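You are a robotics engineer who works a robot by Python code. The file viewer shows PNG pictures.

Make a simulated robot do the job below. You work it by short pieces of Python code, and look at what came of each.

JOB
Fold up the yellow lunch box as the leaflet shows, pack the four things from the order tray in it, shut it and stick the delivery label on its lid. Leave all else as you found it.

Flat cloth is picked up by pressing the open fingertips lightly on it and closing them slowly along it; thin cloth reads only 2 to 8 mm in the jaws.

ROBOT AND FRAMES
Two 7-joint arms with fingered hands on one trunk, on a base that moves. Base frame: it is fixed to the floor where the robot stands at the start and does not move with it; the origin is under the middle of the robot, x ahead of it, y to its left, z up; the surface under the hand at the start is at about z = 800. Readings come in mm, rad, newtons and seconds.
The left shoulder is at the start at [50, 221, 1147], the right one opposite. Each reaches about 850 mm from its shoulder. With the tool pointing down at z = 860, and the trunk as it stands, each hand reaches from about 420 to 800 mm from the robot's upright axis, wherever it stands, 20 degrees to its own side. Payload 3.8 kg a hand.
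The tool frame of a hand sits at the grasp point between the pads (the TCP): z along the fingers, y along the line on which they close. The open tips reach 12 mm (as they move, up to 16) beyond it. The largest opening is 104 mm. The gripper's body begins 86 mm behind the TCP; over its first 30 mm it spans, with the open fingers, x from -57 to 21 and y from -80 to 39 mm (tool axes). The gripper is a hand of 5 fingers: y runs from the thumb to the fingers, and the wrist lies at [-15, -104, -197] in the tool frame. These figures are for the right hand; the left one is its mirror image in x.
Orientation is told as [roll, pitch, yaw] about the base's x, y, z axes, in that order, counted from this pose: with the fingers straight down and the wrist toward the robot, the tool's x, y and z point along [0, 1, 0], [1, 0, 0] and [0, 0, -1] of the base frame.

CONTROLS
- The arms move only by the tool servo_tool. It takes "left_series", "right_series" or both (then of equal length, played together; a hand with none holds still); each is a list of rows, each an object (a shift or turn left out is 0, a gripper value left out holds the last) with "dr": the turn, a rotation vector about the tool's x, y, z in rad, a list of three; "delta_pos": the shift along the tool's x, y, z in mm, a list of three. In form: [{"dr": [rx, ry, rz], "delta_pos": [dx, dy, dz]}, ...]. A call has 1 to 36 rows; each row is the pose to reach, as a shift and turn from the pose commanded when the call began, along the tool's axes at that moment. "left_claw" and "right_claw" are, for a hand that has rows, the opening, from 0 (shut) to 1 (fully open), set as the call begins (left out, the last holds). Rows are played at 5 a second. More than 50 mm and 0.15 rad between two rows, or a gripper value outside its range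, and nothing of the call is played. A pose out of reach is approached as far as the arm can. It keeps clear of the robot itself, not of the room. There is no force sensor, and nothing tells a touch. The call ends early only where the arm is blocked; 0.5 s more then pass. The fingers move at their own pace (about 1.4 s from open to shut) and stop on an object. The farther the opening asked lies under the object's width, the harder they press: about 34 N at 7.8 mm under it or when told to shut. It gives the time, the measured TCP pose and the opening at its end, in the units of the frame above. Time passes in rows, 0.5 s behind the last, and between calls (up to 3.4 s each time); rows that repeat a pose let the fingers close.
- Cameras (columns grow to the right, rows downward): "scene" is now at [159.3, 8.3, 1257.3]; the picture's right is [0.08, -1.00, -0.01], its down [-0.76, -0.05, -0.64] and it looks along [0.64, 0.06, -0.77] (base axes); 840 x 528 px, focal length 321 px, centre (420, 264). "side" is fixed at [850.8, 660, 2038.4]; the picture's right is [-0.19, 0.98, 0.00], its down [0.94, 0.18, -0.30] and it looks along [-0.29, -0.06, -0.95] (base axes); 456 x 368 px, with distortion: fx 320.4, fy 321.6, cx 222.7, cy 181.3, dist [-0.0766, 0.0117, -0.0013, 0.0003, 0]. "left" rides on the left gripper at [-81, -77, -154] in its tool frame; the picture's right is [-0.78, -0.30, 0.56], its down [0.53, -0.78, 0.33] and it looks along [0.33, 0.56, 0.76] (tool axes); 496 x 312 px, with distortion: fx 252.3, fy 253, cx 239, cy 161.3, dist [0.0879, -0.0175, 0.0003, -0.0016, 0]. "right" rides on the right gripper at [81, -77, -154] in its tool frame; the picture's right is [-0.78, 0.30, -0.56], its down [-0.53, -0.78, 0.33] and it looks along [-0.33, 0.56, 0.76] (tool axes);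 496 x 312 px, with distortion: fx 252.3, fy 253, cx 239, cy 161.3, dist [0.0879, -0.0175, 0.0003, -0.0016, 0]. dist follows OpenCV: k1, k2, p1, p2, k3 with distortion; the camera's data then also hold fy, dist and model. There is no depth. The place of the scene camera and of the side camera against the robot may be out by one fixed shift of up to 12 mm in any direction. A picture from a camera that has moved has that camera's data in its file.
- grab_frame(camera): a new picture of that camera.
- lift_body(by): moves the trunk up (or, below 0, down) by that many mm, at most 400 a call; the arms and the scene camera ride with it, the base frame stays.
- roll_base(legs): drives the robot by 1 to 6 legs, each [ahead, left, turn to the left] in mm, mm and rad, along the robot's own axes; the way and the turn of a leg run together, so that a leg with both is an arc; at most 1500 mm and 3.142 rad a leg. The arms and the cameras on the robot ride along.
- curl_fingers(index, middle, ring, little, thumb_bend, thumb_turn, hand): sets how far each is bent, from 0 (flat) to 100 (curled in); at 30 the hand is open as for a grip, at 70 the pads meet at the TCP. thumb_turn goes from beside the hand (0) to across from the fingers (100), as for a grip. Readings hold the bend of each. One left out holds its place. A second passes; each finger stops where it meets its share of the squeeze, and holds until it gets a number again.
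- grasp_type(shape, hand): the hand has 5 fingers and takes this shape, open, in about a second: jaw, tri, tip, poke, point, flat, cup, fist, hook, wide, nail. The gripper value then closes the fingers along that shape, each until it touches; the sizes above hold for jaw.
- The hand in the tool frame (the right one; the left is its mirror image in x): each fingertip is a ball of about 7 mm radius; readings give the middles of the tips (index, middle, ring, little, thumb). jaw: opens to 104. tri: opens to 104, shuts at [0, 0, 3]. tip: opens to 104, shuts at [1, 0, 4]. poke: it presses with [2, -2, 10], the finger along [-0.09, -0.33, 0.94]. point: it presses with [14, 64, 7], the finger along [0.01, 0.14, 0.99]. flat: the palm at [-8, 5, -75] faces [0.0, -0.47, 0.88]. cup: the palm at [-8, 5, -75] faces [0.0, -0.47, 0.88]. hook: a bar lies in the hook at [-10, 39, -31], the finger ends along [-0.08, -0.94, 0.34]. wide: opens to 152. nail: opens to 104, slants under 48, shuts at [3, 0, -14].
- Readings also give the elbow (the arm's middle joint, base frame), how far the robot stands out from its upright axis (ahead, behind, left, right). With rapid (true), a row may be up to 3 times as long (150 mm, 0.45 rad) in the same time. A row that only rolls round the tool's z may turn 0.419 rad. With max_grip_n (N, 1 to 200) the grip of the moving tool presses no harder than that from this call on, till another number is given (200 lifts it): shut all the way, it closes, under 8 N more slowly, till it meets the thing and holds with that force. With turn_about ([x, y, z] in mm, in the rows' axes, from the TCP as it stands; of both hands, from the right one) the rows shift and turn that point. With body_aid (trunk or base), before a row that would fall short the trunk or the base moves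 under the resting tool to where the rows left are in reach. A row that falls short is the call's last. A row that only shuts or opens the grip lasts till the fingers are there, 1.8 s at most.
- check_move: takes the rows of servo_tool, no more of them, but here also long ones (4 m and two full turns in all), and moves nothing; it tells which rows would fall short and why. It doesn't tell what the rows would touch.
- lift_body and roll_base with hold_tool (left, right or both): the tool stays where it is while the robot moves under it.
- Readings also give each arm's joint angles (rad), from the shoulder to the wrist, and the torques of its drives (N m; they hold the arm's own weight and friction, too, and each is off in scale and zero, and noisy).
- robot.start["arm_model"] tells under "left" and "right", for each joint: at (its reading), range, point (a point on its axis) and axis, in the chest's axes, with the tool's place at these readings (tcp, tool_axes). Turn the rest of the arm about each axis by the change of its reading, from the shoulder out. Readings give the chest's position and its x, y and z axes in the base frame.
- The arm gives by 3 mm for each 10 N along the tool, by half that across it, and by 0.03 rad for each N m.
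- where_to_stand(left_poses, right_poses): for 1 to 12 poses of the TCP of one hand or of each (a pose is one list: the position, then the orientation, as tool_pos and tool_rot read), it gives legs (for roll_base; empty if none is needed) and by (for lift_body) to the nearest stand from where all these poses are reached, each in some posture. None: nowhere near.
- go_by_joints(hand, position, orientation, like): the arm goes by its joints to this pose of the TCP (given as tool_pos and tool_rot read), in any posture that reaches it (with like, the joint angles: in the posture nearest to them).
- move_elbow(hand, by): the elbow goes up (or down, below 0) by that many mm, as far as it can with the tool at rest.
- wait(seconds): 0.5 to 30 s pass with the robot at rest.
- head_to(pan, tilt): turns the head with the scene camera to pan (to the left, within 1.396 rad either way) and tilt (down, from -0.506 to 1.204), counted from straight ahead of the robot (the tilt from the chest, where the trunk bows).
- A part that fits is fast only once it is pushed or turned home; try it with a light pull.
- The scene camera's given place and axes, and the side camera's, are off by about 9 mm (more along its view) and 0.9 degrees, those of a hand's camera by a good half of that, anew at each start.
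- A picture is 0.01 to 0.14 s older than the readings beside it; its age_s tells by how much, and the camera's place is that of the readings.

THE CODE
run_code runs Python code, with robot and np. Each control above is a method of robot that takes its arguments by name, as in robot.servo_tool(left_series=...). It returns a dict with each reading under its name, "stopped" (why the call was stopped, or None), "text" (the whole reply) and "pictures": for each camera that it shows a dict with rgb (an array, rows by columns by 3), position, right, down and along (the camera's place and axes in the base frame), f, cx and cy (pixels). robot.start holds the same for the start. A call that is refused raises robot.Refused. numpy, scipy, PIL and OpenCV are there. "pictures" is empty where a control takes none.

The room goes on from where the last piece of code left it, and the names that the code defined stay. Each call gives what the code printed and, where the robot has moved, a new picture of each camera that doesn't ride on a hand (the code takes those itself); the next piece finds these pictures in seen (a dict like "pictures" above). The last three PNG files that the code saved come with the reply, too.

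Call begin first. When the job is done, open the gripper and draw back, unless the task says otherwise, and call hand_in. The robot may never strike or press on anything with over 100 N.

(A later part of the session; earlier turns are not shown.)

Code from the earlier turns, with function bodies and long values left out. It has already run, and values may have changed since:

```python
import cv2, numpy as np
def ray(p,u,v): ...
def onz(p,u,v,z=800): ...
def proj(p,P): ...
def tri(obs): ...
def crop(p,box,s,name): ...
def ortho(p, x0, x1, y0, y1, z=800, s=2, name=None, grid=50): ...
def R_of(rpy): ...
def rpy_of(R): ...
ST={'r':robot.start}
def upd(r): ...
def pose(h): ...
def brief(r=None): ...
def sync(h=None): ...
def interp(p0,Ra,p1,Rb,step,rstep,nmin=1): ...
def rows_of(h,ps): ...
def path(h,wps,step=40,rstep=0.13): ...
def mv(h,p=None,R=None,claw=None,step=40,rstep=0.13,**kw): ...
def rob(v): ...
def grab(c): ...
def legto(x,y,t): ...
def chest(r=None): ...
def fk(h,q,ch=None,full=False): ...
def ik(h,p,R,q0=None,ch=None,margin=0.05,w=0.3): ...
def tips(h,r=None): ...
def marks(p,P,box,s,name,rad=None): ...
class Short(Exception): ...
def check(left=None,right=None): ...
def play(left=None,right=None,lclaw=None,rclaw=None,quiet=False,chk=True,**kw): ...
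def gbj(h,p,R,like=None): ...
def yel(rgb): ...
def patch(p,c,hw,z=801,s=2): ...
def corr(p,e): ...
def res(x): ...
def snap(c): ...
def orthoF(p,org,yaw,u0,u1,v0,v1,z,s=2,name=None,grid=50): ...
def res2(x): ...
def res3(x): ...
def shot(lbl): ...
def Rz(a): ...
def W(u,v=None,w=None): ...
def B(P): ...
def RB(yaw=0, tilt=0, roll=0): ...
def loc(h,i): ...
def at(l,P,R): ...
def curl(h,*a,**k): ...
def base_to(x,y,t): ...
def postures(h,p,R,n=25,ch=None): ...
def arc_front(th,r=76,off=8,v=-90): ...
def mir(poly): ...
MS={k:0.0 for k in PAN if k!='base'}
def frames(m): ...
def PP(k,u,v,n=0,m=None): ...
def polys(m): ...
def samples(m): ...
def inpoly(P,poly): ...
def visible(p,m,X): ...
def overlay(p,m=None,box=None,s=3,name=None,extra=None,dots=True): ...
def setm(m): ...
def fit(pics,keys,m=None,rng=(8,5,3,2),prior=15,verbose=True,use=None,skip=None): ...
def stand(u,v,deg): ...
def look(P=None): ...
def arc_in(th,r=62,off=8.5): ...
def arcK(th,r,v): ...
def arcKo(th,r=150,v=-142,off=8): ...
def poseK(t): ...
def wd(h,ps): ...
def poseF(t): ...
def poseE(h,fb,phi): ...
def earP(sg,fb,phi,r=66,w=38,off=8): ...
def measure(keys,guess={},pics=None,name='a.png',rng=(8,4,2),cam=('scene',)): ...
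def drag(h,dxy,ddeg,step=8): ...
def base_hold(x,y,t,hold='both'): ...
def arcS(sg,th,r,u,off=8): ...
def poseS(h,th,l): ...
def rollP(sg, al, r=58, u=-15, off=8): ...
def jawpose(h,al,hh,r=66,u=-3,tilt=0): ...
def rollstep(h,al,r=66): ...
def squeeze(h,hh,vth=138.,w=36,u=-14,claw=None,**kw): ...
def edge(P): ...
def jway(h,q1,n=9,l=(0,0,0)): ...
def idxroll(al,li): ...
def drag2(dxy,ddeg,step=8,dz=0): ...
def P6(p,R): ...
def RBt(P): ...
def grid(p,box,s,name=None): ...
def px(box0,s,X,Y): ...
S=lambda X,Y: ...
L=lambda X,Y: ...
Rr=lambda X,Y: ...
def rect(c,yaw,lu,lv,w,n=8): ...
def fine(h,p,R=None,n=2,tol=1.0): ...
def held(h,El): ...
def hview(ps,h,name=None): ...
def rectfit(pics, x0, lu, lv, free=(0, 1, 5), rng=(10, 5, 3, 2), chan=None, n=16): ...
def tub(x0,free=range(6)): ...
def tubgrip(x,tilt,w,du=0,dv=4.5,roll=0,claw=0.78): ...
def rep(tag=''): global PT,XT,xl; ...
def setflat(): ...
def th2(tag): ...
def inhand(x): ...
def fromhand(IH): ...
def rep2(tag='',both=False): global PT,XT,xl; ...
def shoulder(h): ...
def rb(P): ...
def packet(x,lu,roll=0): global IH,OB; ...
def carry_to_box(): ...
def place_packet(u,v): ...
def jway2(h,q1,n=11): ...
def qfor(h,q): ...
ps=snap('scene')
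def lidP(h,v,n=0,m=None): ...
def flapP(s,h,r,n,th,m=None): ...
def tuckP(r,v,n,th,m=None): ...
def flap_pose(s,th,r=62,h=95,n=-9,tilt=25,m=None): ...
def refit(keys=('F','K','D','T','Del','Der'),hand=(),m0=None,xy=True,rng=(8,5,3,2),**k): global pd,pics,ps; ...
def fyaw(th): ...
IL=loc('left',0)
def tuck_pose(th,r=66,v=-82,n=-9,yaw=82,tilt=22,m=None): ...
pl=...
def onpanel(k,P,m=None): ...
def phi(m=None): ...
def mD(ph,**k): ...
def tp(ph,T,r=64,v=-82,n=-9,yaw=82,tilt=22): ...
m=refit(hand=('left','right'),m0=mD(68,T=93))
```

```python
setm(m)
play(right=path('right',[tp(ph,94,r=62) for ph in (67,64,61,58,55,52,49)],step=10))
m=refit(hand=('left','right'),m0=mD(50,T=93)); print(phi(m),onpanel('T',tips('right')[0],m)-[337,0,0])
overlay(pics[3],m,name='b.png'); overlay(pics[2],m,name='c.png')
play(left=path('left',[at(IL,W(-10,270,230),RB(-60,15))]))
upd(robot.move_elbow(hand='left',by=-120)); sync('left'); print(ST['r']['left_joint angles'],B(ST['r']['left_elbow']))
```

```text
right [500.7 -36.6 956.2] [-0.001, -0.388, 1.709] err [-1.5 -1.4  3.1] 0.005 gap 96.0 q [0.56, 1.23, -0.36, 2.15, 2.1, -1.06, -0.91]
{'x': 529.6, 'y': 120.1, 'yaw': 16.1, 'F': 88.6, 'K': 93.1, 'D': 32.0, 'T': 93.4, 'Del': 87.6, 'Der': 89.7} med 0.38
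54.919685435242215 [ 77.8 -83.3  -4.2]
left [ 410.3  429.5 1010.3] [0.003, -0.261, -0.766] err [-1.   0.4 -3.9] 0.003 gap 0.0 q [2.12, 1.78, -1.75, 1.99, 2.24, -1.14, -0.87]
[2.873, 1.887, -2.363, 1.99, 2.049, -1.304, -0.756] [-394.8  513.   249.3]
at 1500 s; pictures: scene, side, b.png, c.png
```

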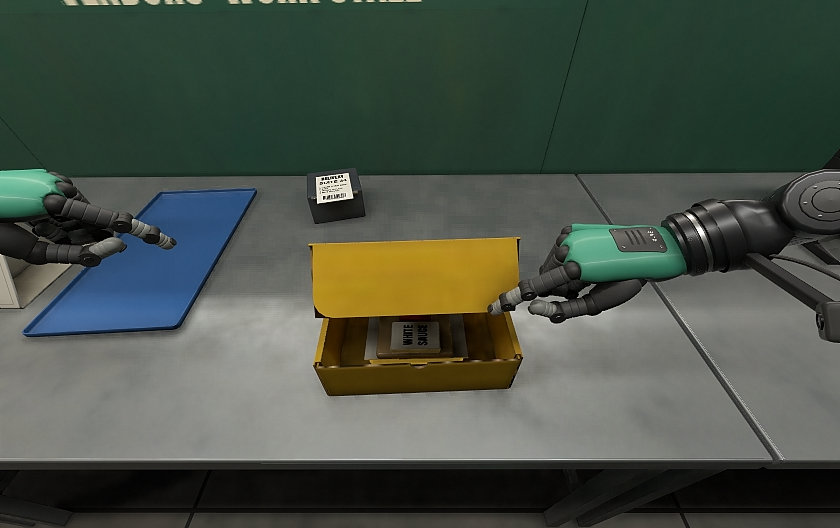

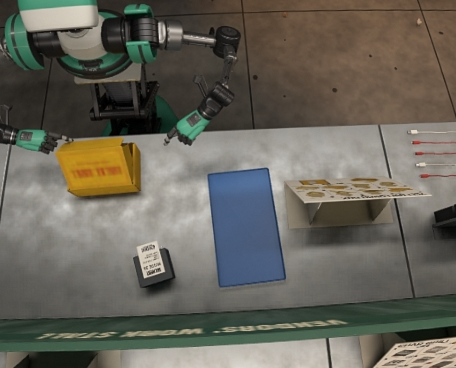

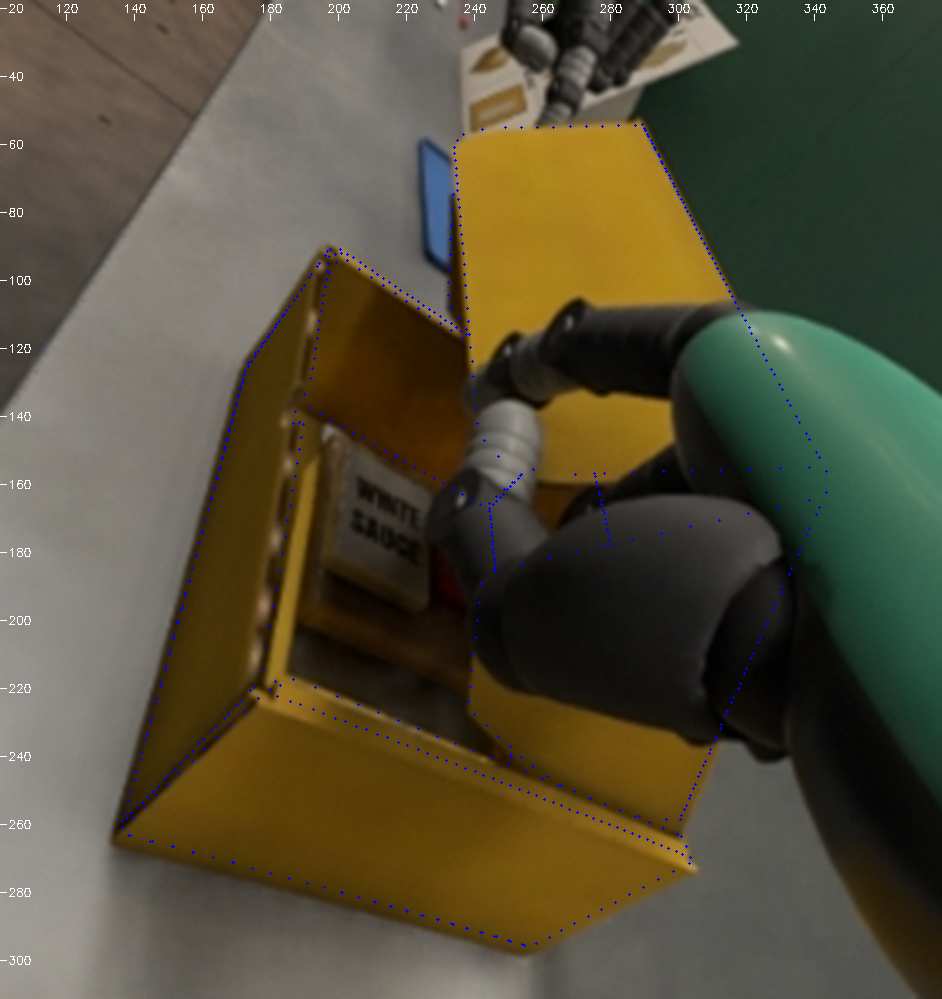

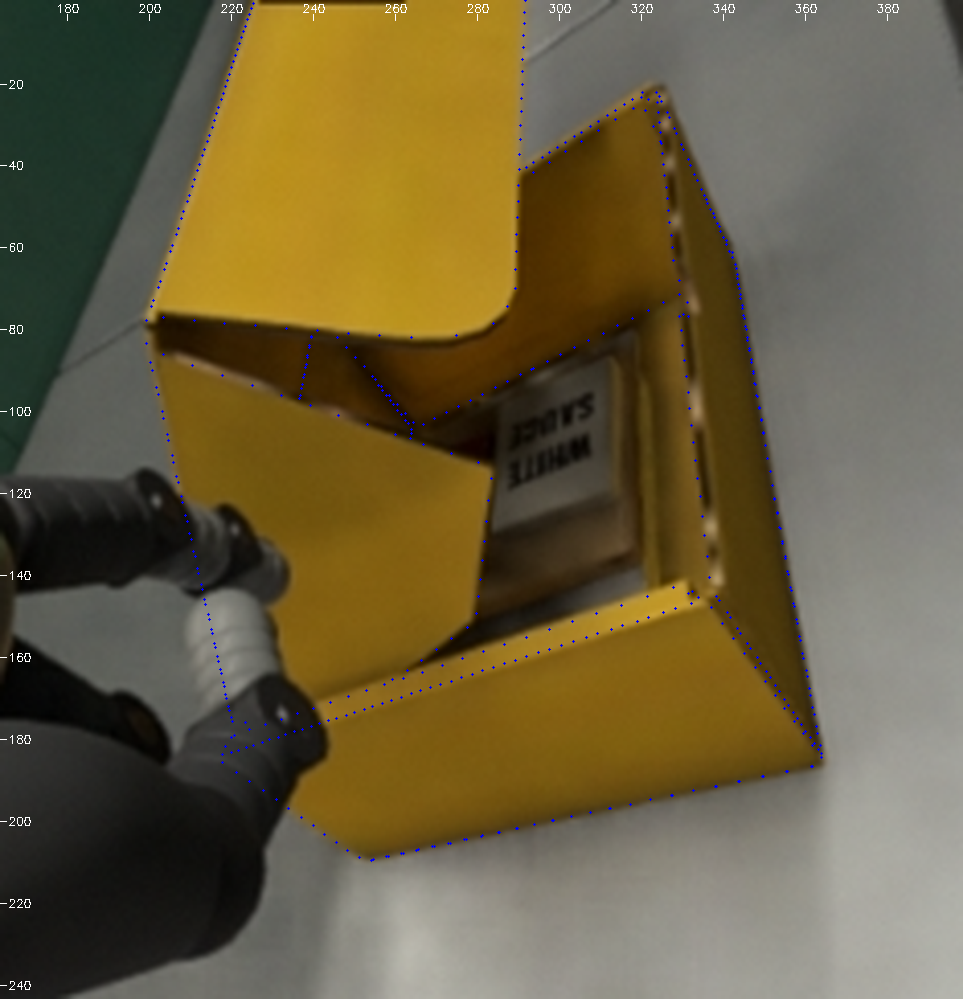

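```python
setm(m)
play(right=path('right',[tp(55,93,r=73,n=-7),tp(56,92,r=68,n=-7)],step=4))
m=refit(hand=('right',),m0=m); print(phi(m),onpanel('T',tips('right')[0],m)-[337,0,0])
pT=at(IL,W(20,230,260),RB(-70,10))
qt,e=ik('left',*pT,[0.5,0.9,0.0,1.9,1.9,-1.4,-0.7]); print(qt.round(2),e)
print(jway2('left',qt,11))
for yw,tl in ((90,0),(85,5),(80,10),(70,10)):
    for ph,h in ((55,70),(28,50)):
        a=at(IL,lidP(h,-40,-9,mD(ph)),RB(-yw,tl)); print(yw,tl,ph,wd('left',[a]),[np.round(x,2) for x in ik('left',*a,[0.8,0.8,-0.3,1.7,1.6,-1.3,-0.7])])
```

```text
right [506.3 -33.9 968.7] [-0.001, -0.387, 1.711] err [-0.9  0.3  0.3] 0.004 gap 96.0 q [0.63, 1.2, -0.38, 2.14, 2.09, -1.1, -0.86]
{'x': 530.5, 'y': 120.6, 'yaw': 16.2, 'F': 88.4, 'K': 88.2, 'D': 36.3, 'T': 84.3, 'Del': 85.2, 'Der': 84.1} med 0.36
55.50604348839115 [ 74.7 -82.7  -3.2]
[ 0.8  1.1 -0.   1.8  1.9 -1.6 -0.7] 0.00044207339921657746
[[ -28.  330.  209. -167.  396.  347. -393.  514.  248.]
 [ -29.  356.  222. -168.  401.  369. -395.  520.  277.]
 [ -27.  367.  238. -165.  397.  390. -388.  523.  302.]
 [ -20.  365.  253. -157.  386.  408. -373.  523.  322.]
 [ -12.  353.  265. -148.  370.  421. -353.  520.  334.]
 [  -3.  334.  273. -137.  355.  430. -331.  516.  337.]
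 [   5.  313.  276. -128.  342.  433. -308.  511.  330.]
 [  10.  295.  276. -120.  336.  432. -289.  504.  313.]
 [  13.  283.  272. -114.  338.  427. -277.  498.  290.]
 [  14.  282.  263. -109.  349.  416. -272.  490.  260.]
 [  12.  293.  249. -109.  371.  398. -278.  483.  227.]]
90 0 55 [481] [array([ 1.2,  0.4, -0.7,  1.6,  1.4, -1.6, -0.6]), np.float64(0.0)]
90 0 28 [473] [array([ 1.1,  0.4, -0.7,  1.6,  1.4, -1.6, -0.7]), np.float64(0.0)]
85 5 55 [461] [array([ 1.1,  0.5, -0.7,  1.7,  1.4, -1.5, -0.6]), np.float64(0.0)]
85 5 28 [454] [array([ 1. ,  0.5, -0.7,  1.7,  1.4, -1.5, -0.6]), np.float64(0.0)]
80 10 55 [439] [array([ 1. ,  0.5, -0.6,  1.8,  1.4, -1.4, -0.5]), np.float64(0.0)]
80 10 28 [434] [array([ 0.9,  0.5, -0.6,  1.8,  1.4, -1.4, -0.5]), np.float64(0.0)]
70 10 55 [406] [array([ 0.9,  0.6, -0.6,  1.9,  1.2, -1.4, -0.3]), np.float64(0.0)]
70 10 28 [400] [array([ 0.8,  0.6, -0.6,  1.9,  1.2, -1.3, -0.3]), np.float64(0.0)]
at 1501 s; pictures: scene, side
```

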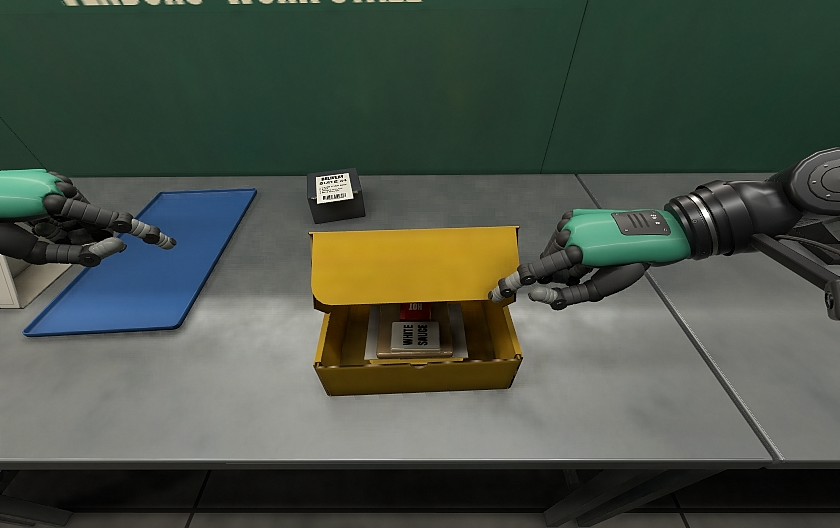

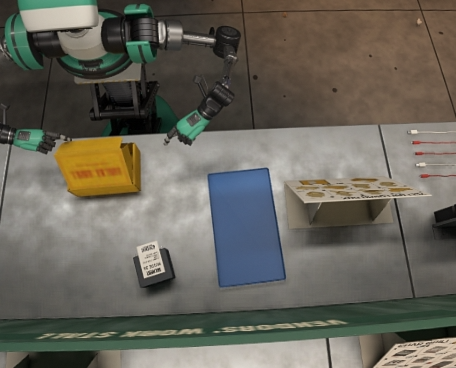

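```python
gbj('left',*pT,like=[0.7,0.9,-0.1,1.8,1.8,-1.5,-0.7]); sync('right')
print(B(ST['r']['left_elbow']),chest()[0])
m=refit(hand=('left','right'),m0=dict(m,K=90,D=33,T=88,Del=89,Der=92)); print(phi(m),onpanel('T',tips('right')[0],m)-[337,0,0])
overlay(pics[3],m,name='b.png'); overlay(pics[2],m,name='c.png')
```

```text
left None [460.0, 403.7, 1050.2] [-0.002, -0.17, -0.939] [0.962, 1.349, -0.4, 1.798, 2.084, -1.414, -0.754]
[-310.2  509.8  287.4] [ 101.9    8.3 1130.8]
{'x': 530.0, 'y': 119.9, 'yaw': 16.4, 'F': 88.1, 'K': 92.0, 'D': 28.2, 'T': 90.9, 'Del': 90.4, 'Der': 88.1} med 0.36
59.81026253149409 [ 80.9 -80.8  -2.9]
at 1505 s; pictures: scene, side, b.png, c.png
```

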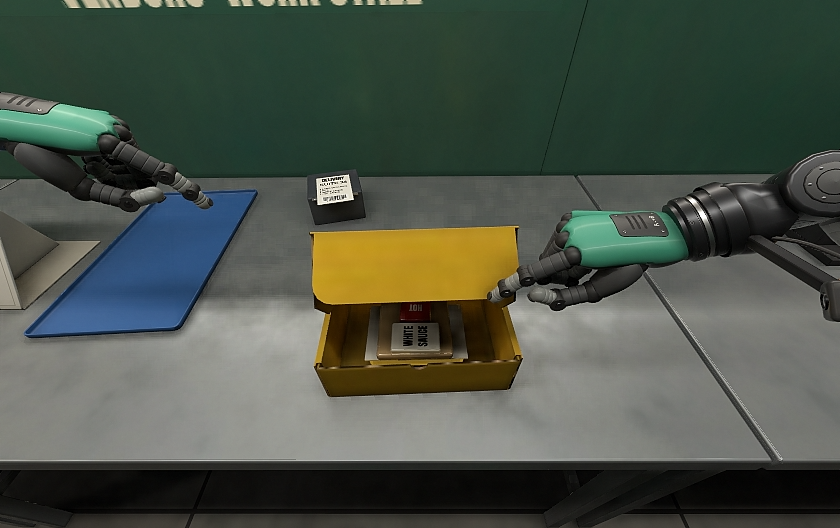

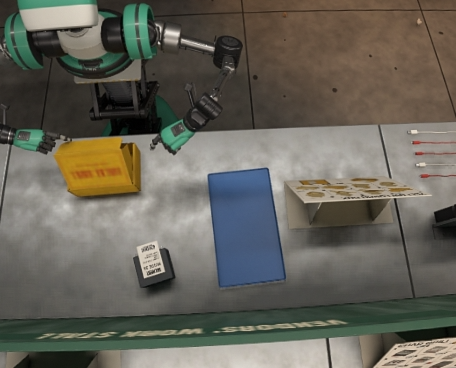

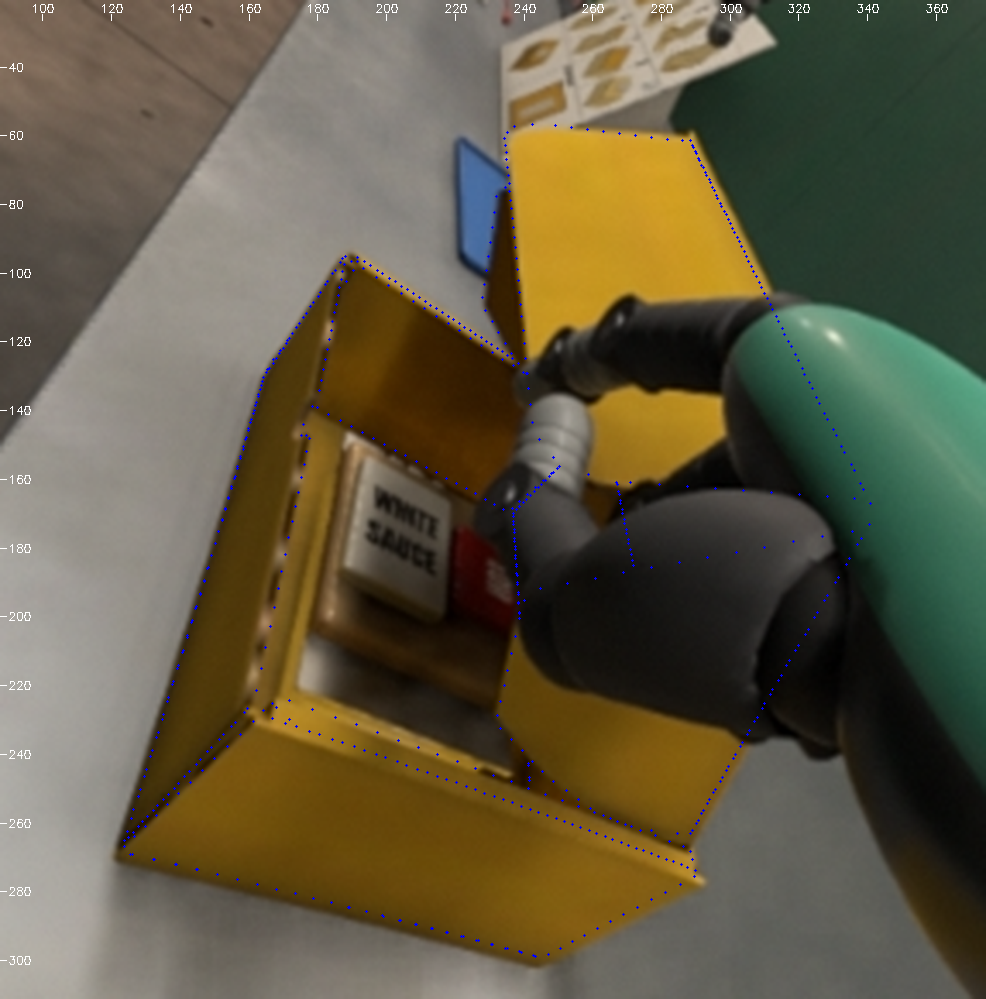

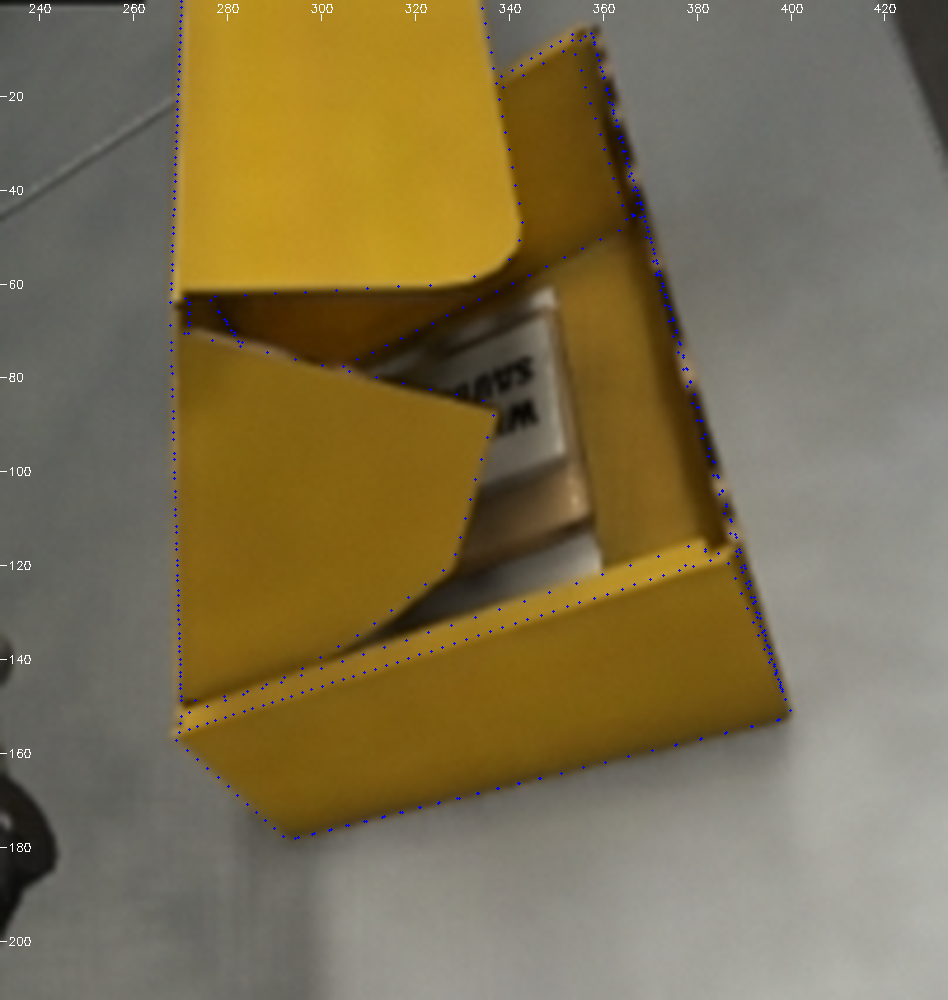

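```python
setm(m)
upd(robot.move_elbow(hand='left',by=-70)); sync('left'); print(ST['r']['left_joint angles'],B(ST['r']['left_elbow']))
IL=loc('left',0); IR=loc('right',0)
def lp(ph,h,v=-30,n=-9,yaw=-85,tilt=5): return at(IL,lidP(h,v,n,mD(ph)),RB(yaw,tilt))
pl=path('left',[lp(60,95,200,-40,-80,8),lp(60,90,-30,-32),lp(60,90,-30,-18)],step=30)
print(wd('left',pl))
play(left=pl)
play(left=path('left',[lp(60,90,n=-12),lp(58,90),lp(56,88),lp(54,85)],step=5))
m=refit(hand=('left','right'),m0=mD(54,T=85)); print(phi(m),onpanel('T',tips('right')[0],m)-[337,0,0],onpanel('D',tips('left')[0],m)-[173.5,0,0])
overlay(pics[3],m,name='b.png'); overlay(pics[2],m,name='c.png')
```

```text
[0.784, 1.068, -0.03, 1.799, 1.847, -1.649, -0.656] [-274.5  483.5  225.6]
[445, 458, 472, 487, 479, 474, 470, 468, 468, 469, 473, 479, 466]
left [579.4 168.2 973.2] [0.005, -0.089, -1.202] err [ 0.1 -0.6  1.3] 0.006 gap 0.0 q [1.14, 0.46, -0.62, 1.64, 1.42, -1.56, -0.57]
left [569.  165.  959.2] [0.0, -0.096, -1.198] err [ 2.5 -0.1  0.2] 0.009 gap 0.0 q [1.08, 0.48, -0.62, 1.7, 1.41, -1.54, -0.56]
{'x': 529.5, 'y': 120.2, 'yaw': 16.1, 'F': 88.0, 'K': 91.3, 'D': 30.6, 'T': 90.5, 'Del': 87.0, 'Der': 88.5} med 0.37
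58.112843249707524 [ 77.4 -83.6  -3.5] [ 84.1 -32.9  -5.5]
at 1511 s; pictures: scene, side, b.png, c.png
```

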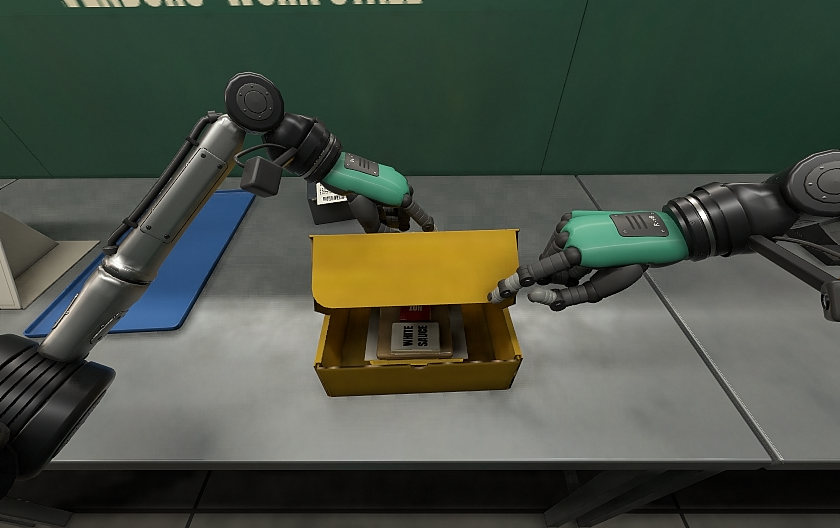

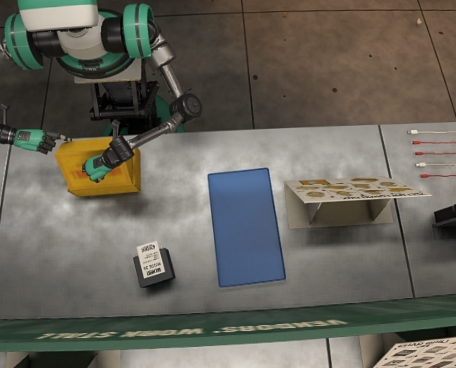

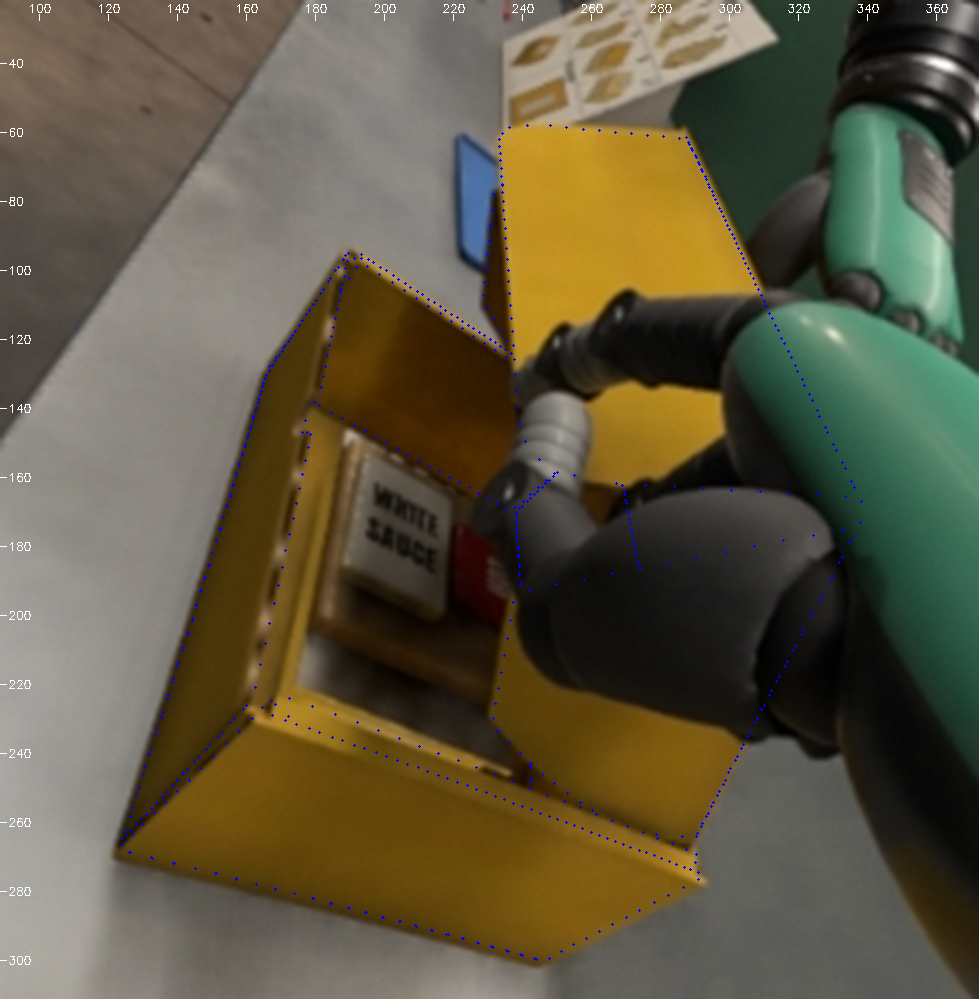

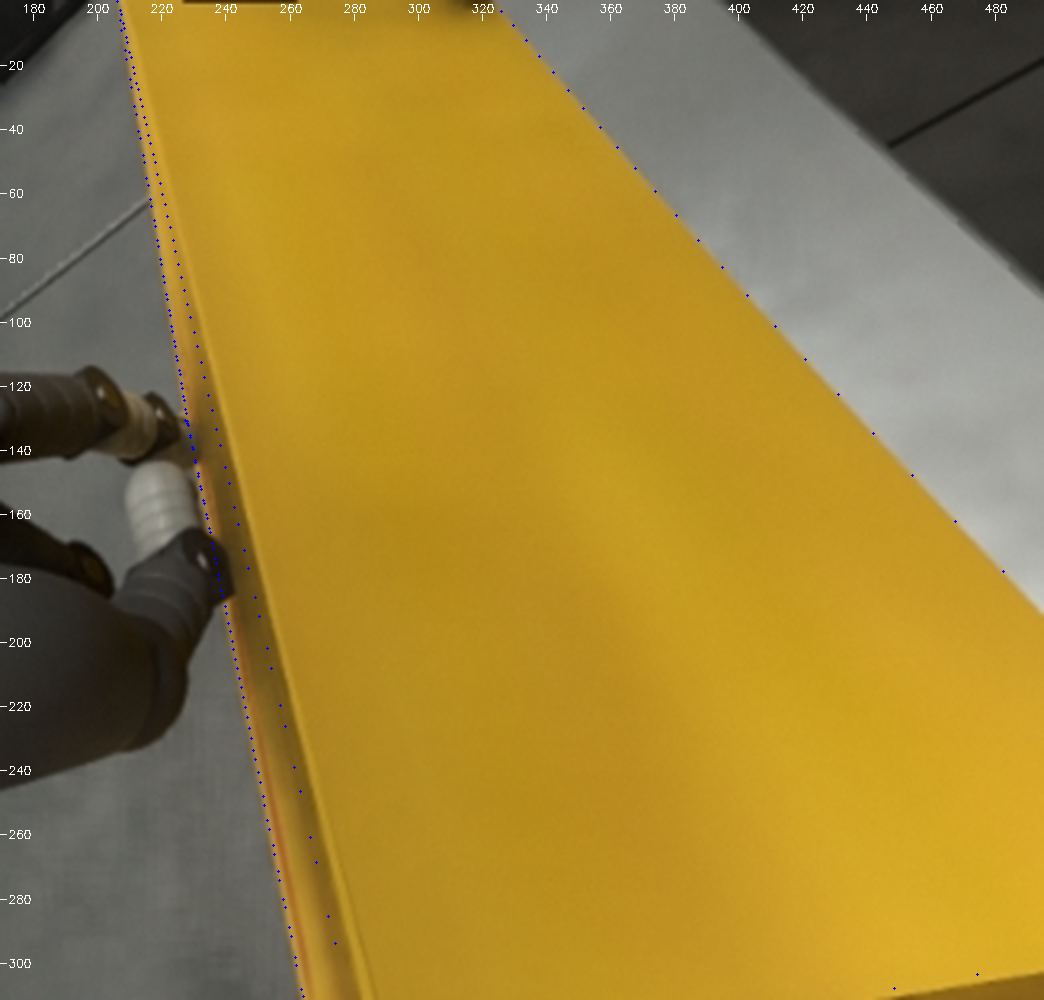

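```python
setm(m)
play(left=path('left',[lp(56,82,n=-5.5),lp(54,78,n=-5.5),lp(52,74,n=-5.5),lp(51,70,n=-5.5)],step=5))
m=refit(hand=('right',),m0=mD(51,T=85,Del=89,Der=92),keys=('F','K','D','T')); print(phi(m),onpanel('T',tips('right')[0],m)-[337,0,0],onpanel('D',tips('left')[0],m)-[173.5,0,0])
overlay(pics[2],m,name='b.png'); overlay(ps,m,name='a.png')
```

```text
left [571.4 167.3 942.1] [-0.001, -0.095, -1.203] err [ 1.3  1.  -0.7] 0.008 gap 0.0 q [1.06, 0.48, -0.63, 1.69, 1.4, -1.51, -0.59]
{'x': 529.9, 'y': 119.7, 'yaw': 16.1, 'F': 88.2, 'K': 92.1, 'D': 36.2, 'T': 82.8} med 0.39
51.7252481696701 [ 58.3 -82.3  -3.1] [ 68.6 -29.4  -6.6]
at 1512 s; pictures: scene, side, b.png, a.png
```

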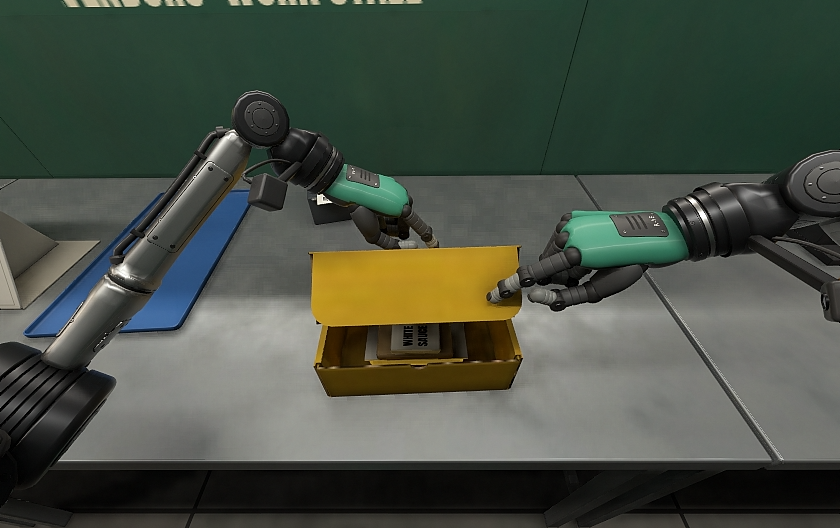

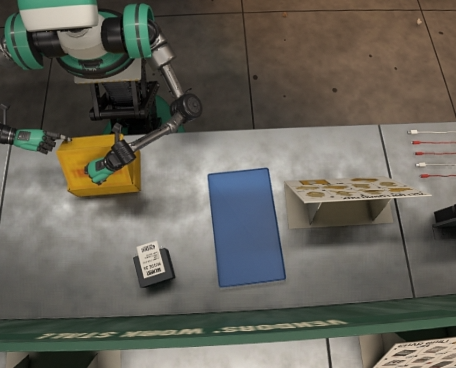

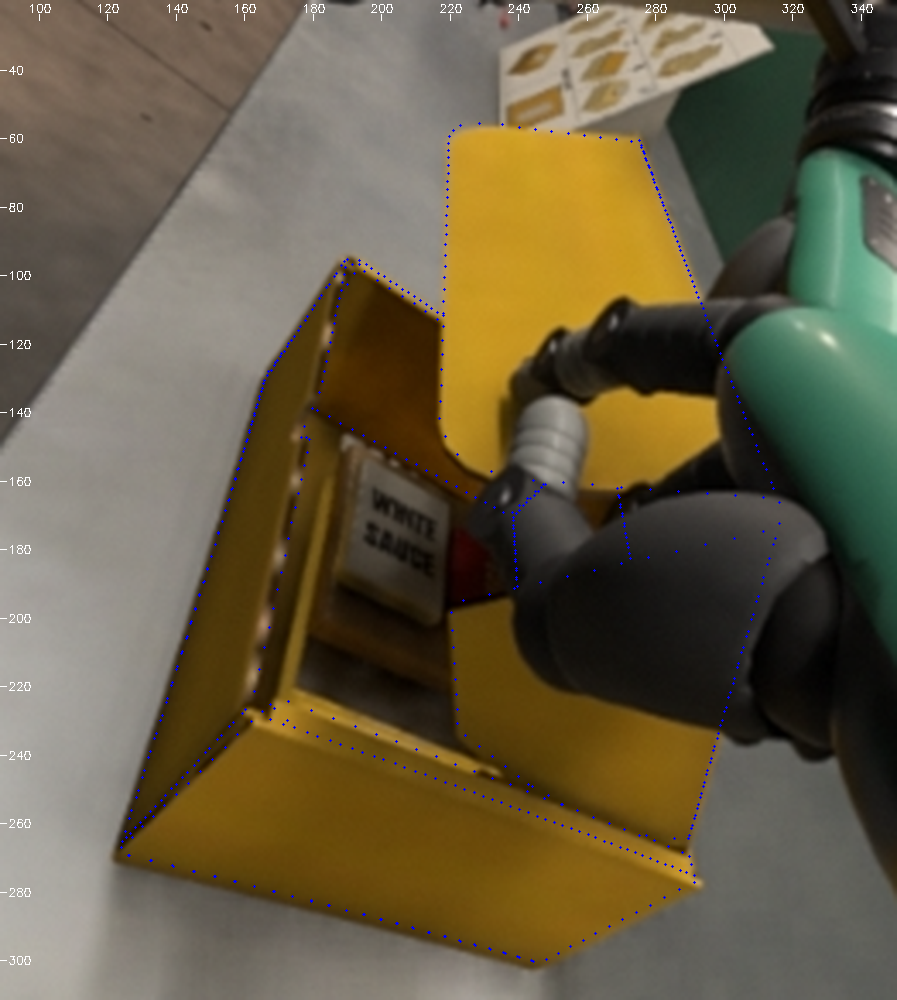

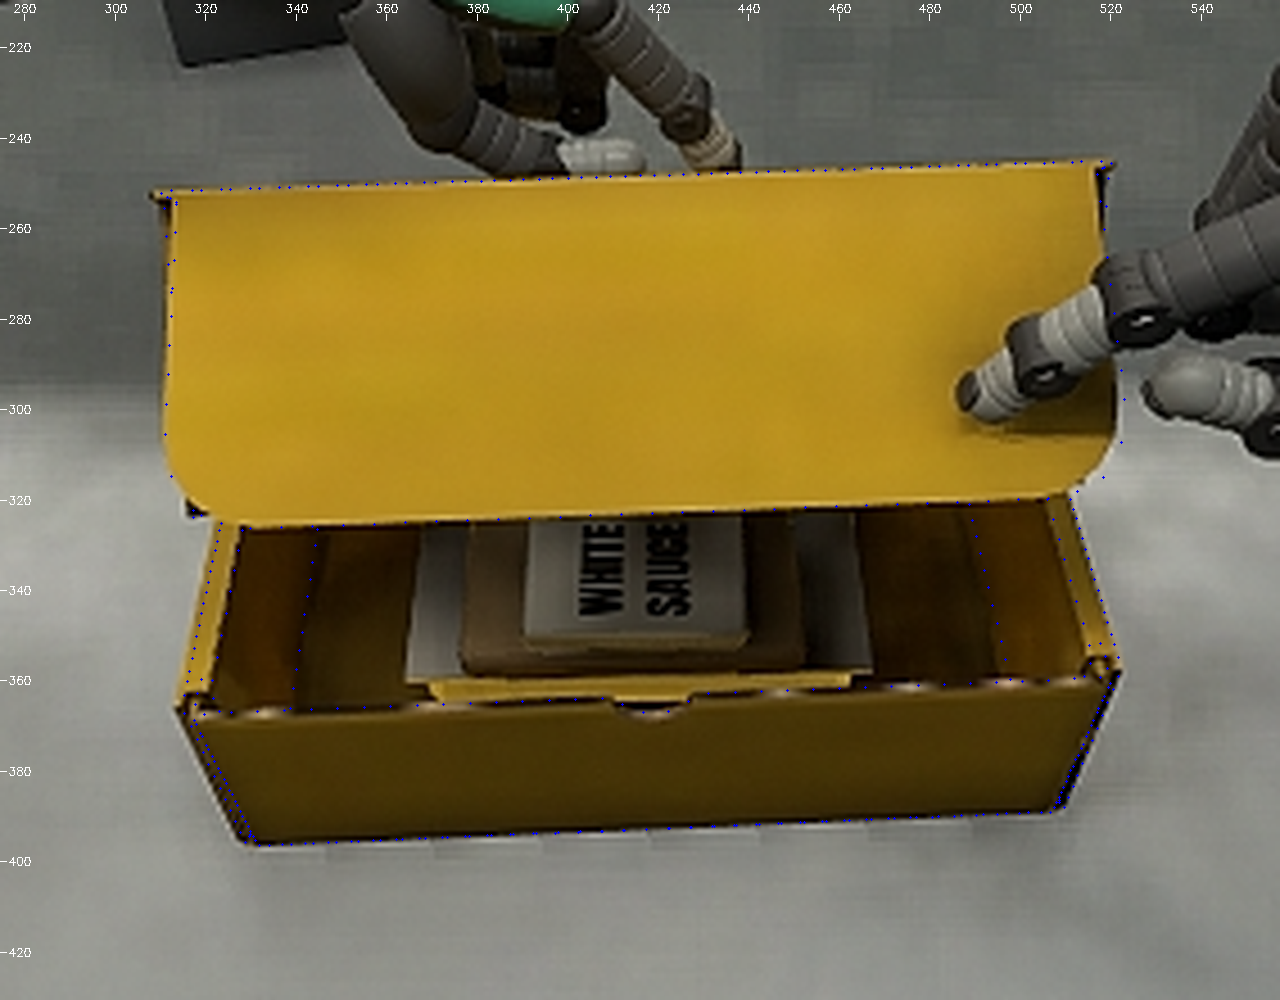

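```python
setm(m)
S=np.linspace(0,1,9)[1:]
pl=[lp(51-15*s,70-14*s,v=-30-15*s,n=-6) for s in S]
pr=[tp(51.5-15.5*s,83+21*s,r=58,n=-3.5) for s in S]
print(wd('right',pr))
play(left=pl,right=pr)
m=refit(hand=('right',),m0=mD(36,T=103),keys=('F','K','D','T')); print(phi(m),onpanel('T',tips('right')[0],m)-[337,0,0],onpanel('D',tips('left')[0],m)-[173.5,0,0])
print('tip',B(PP('T',419,0,0,m)),'wall',B(PP('F',-174,0,0,m)))
overlay(pics[2],m,name='b.png'); overlay(ps,m,name='a.png')
```

```text
[351, 350, 349, 350, 350, 351, 353, 355]
left [571.8 150.7 922.1] [0.001, -0.086, -1.205] err [ 0.2  0.2 -0.6] 0.003 gap 95.9 q [1.03, 0.46, -0.67, 1.69, 1.36, -1.48, -0.59]
right [501.9 -37.1 912.3] [-0.004, -0.384, 1.722] err [-0.3 -1.9  1.6] 0.009 gap 0.2 q [0.49, 1.19, -0.4, 2.12, 2.05, -1.04, -1.0]
{'x': 530.5, 'y': 119.6, 'yaw': 16.1, 'F': 87.7, 'K': 92.7, 'D': 52.4, 'T': 105.4} med 0.42
34.94693948843599 [ 53.2 -83.5  -6.8] [ 54.3 -44.   -6.7]
tip [-80.   -0.2 106.3] wall [-88.5  -0.2  89.9]
at 1515 s; pictures: scene, side, b.png, a.png
```

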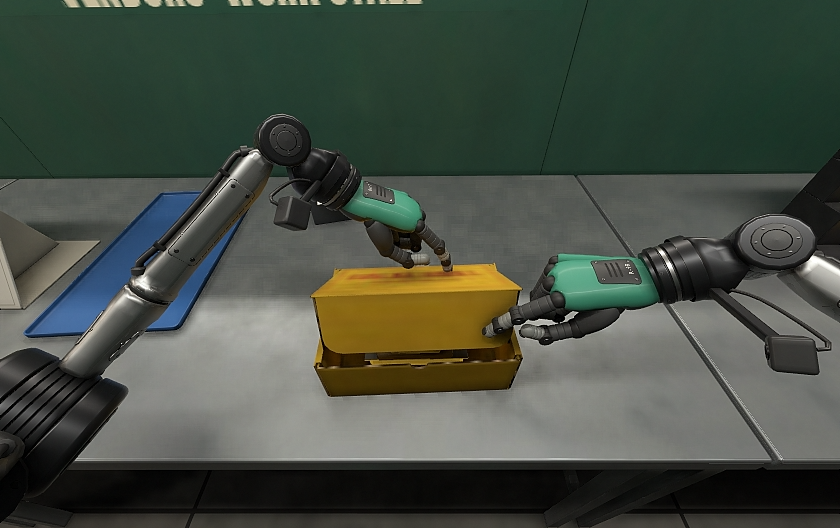

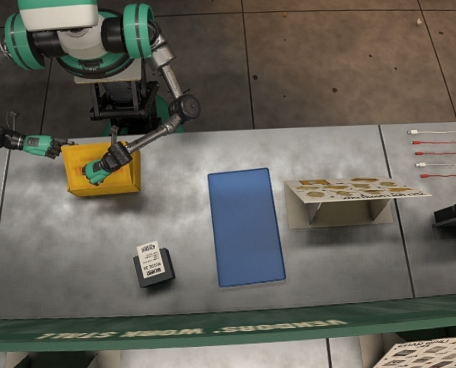

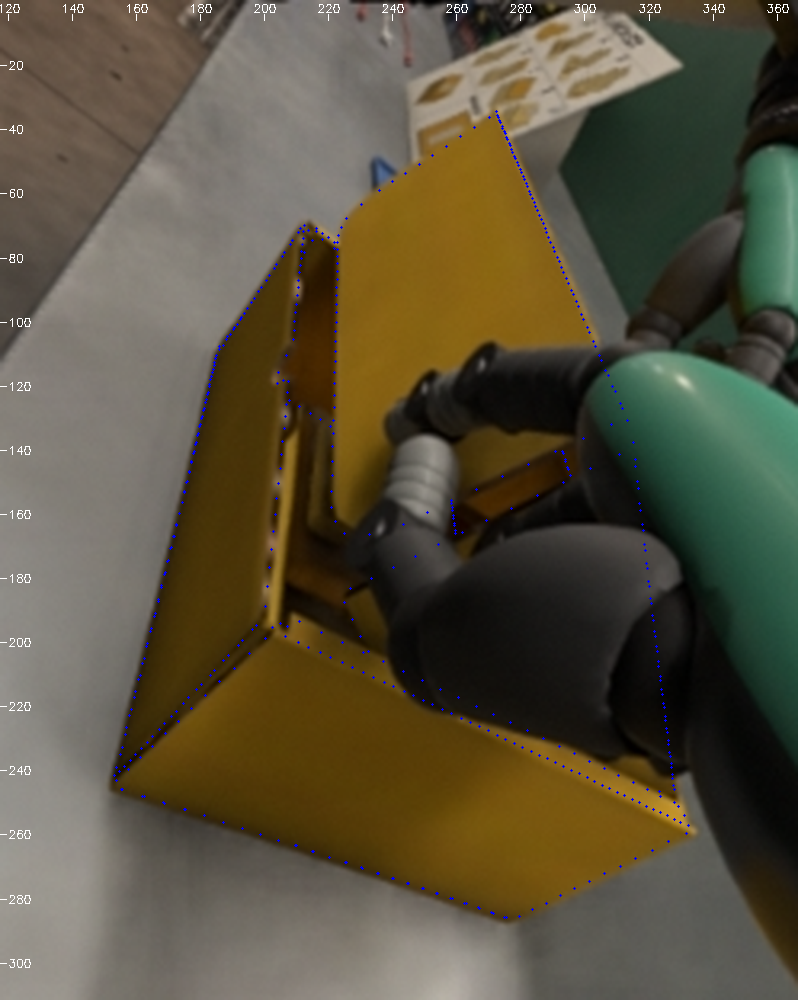

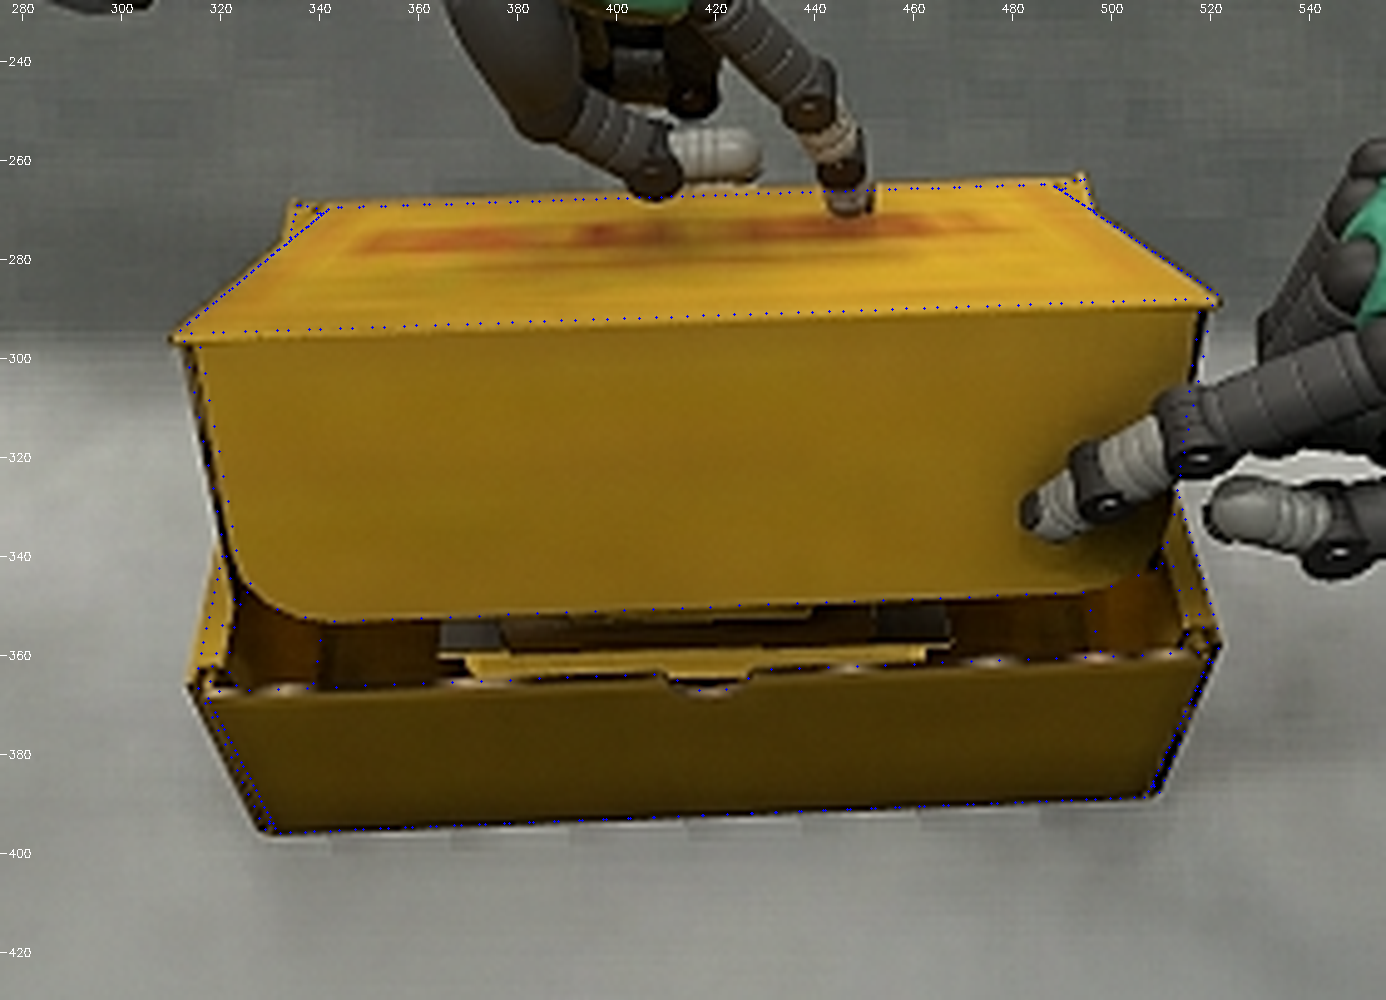

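```python
setm(m)
S=np.linspace(0,1,7)[1:]
pl=[lp(35-11*s,55,v=-45,n=-6.7) for s in S]
pr=[tp(35-11*s,105.5,r=53-1*s,n=-6.5) for s in S]
print([B(a+A@IR).round() for a,A in pr])
play(left=pl,right=pr)
m=refit(hand=('right',),m0=mD(24,T=105),keys=('F','K','D','T')); print(phi(m),onpanel('T',tips('right')[0],m)-[337,0,0],onpanel('D',tips('left')[0],m)-[173.5,0,0])
print('tip',B(PP('T',419,0,0,m)),'wall',B(PP('F',-174,0,0,m)))
overlay(pics[2],m,name='b.png'); overlay(ps,m,name='a.png')
```

```text
[array([-78., -82., 131.]), array([-79., -82., 126.]), array([-80., -82., 121.]), array([-81., -82., 116.]), array([-82., -82., 111.]), array([-83., -82., 106.])]
left [566.  147.2 912.7] [0.001, -0.09, -1.201] err [ 0.2 -1.4 -0.7] 0.004 gap 95.9 q [1.0, 0.47, -0.67, 1.72, 1.35, -1.46, -0.59]
right [494.5 -38.2 883.1] [-0.003, -0.379, 1.719] err [-1.3 -0.9  0. ] 0.008 gap 95.8 q [0.41, 1.2, -0.41, 2.12, 2.03, -0.99, -1.06]
{'x': 530.0, 'y': 120.3, 'yaw': 16.1, 'F': 86.8, 'K': 94.3, 'D': 61.0, 'T': 104.5} med 0.39
24.728658696402725 [ 54.6 -84.4  -5. ] [ 53.4 -47.9  -7.9]
tip [-84.9   0.7  77.5] wall [-90.7   0.7  89.9]
at 1516 s; pictures: scene, side, b.png, a.png
```

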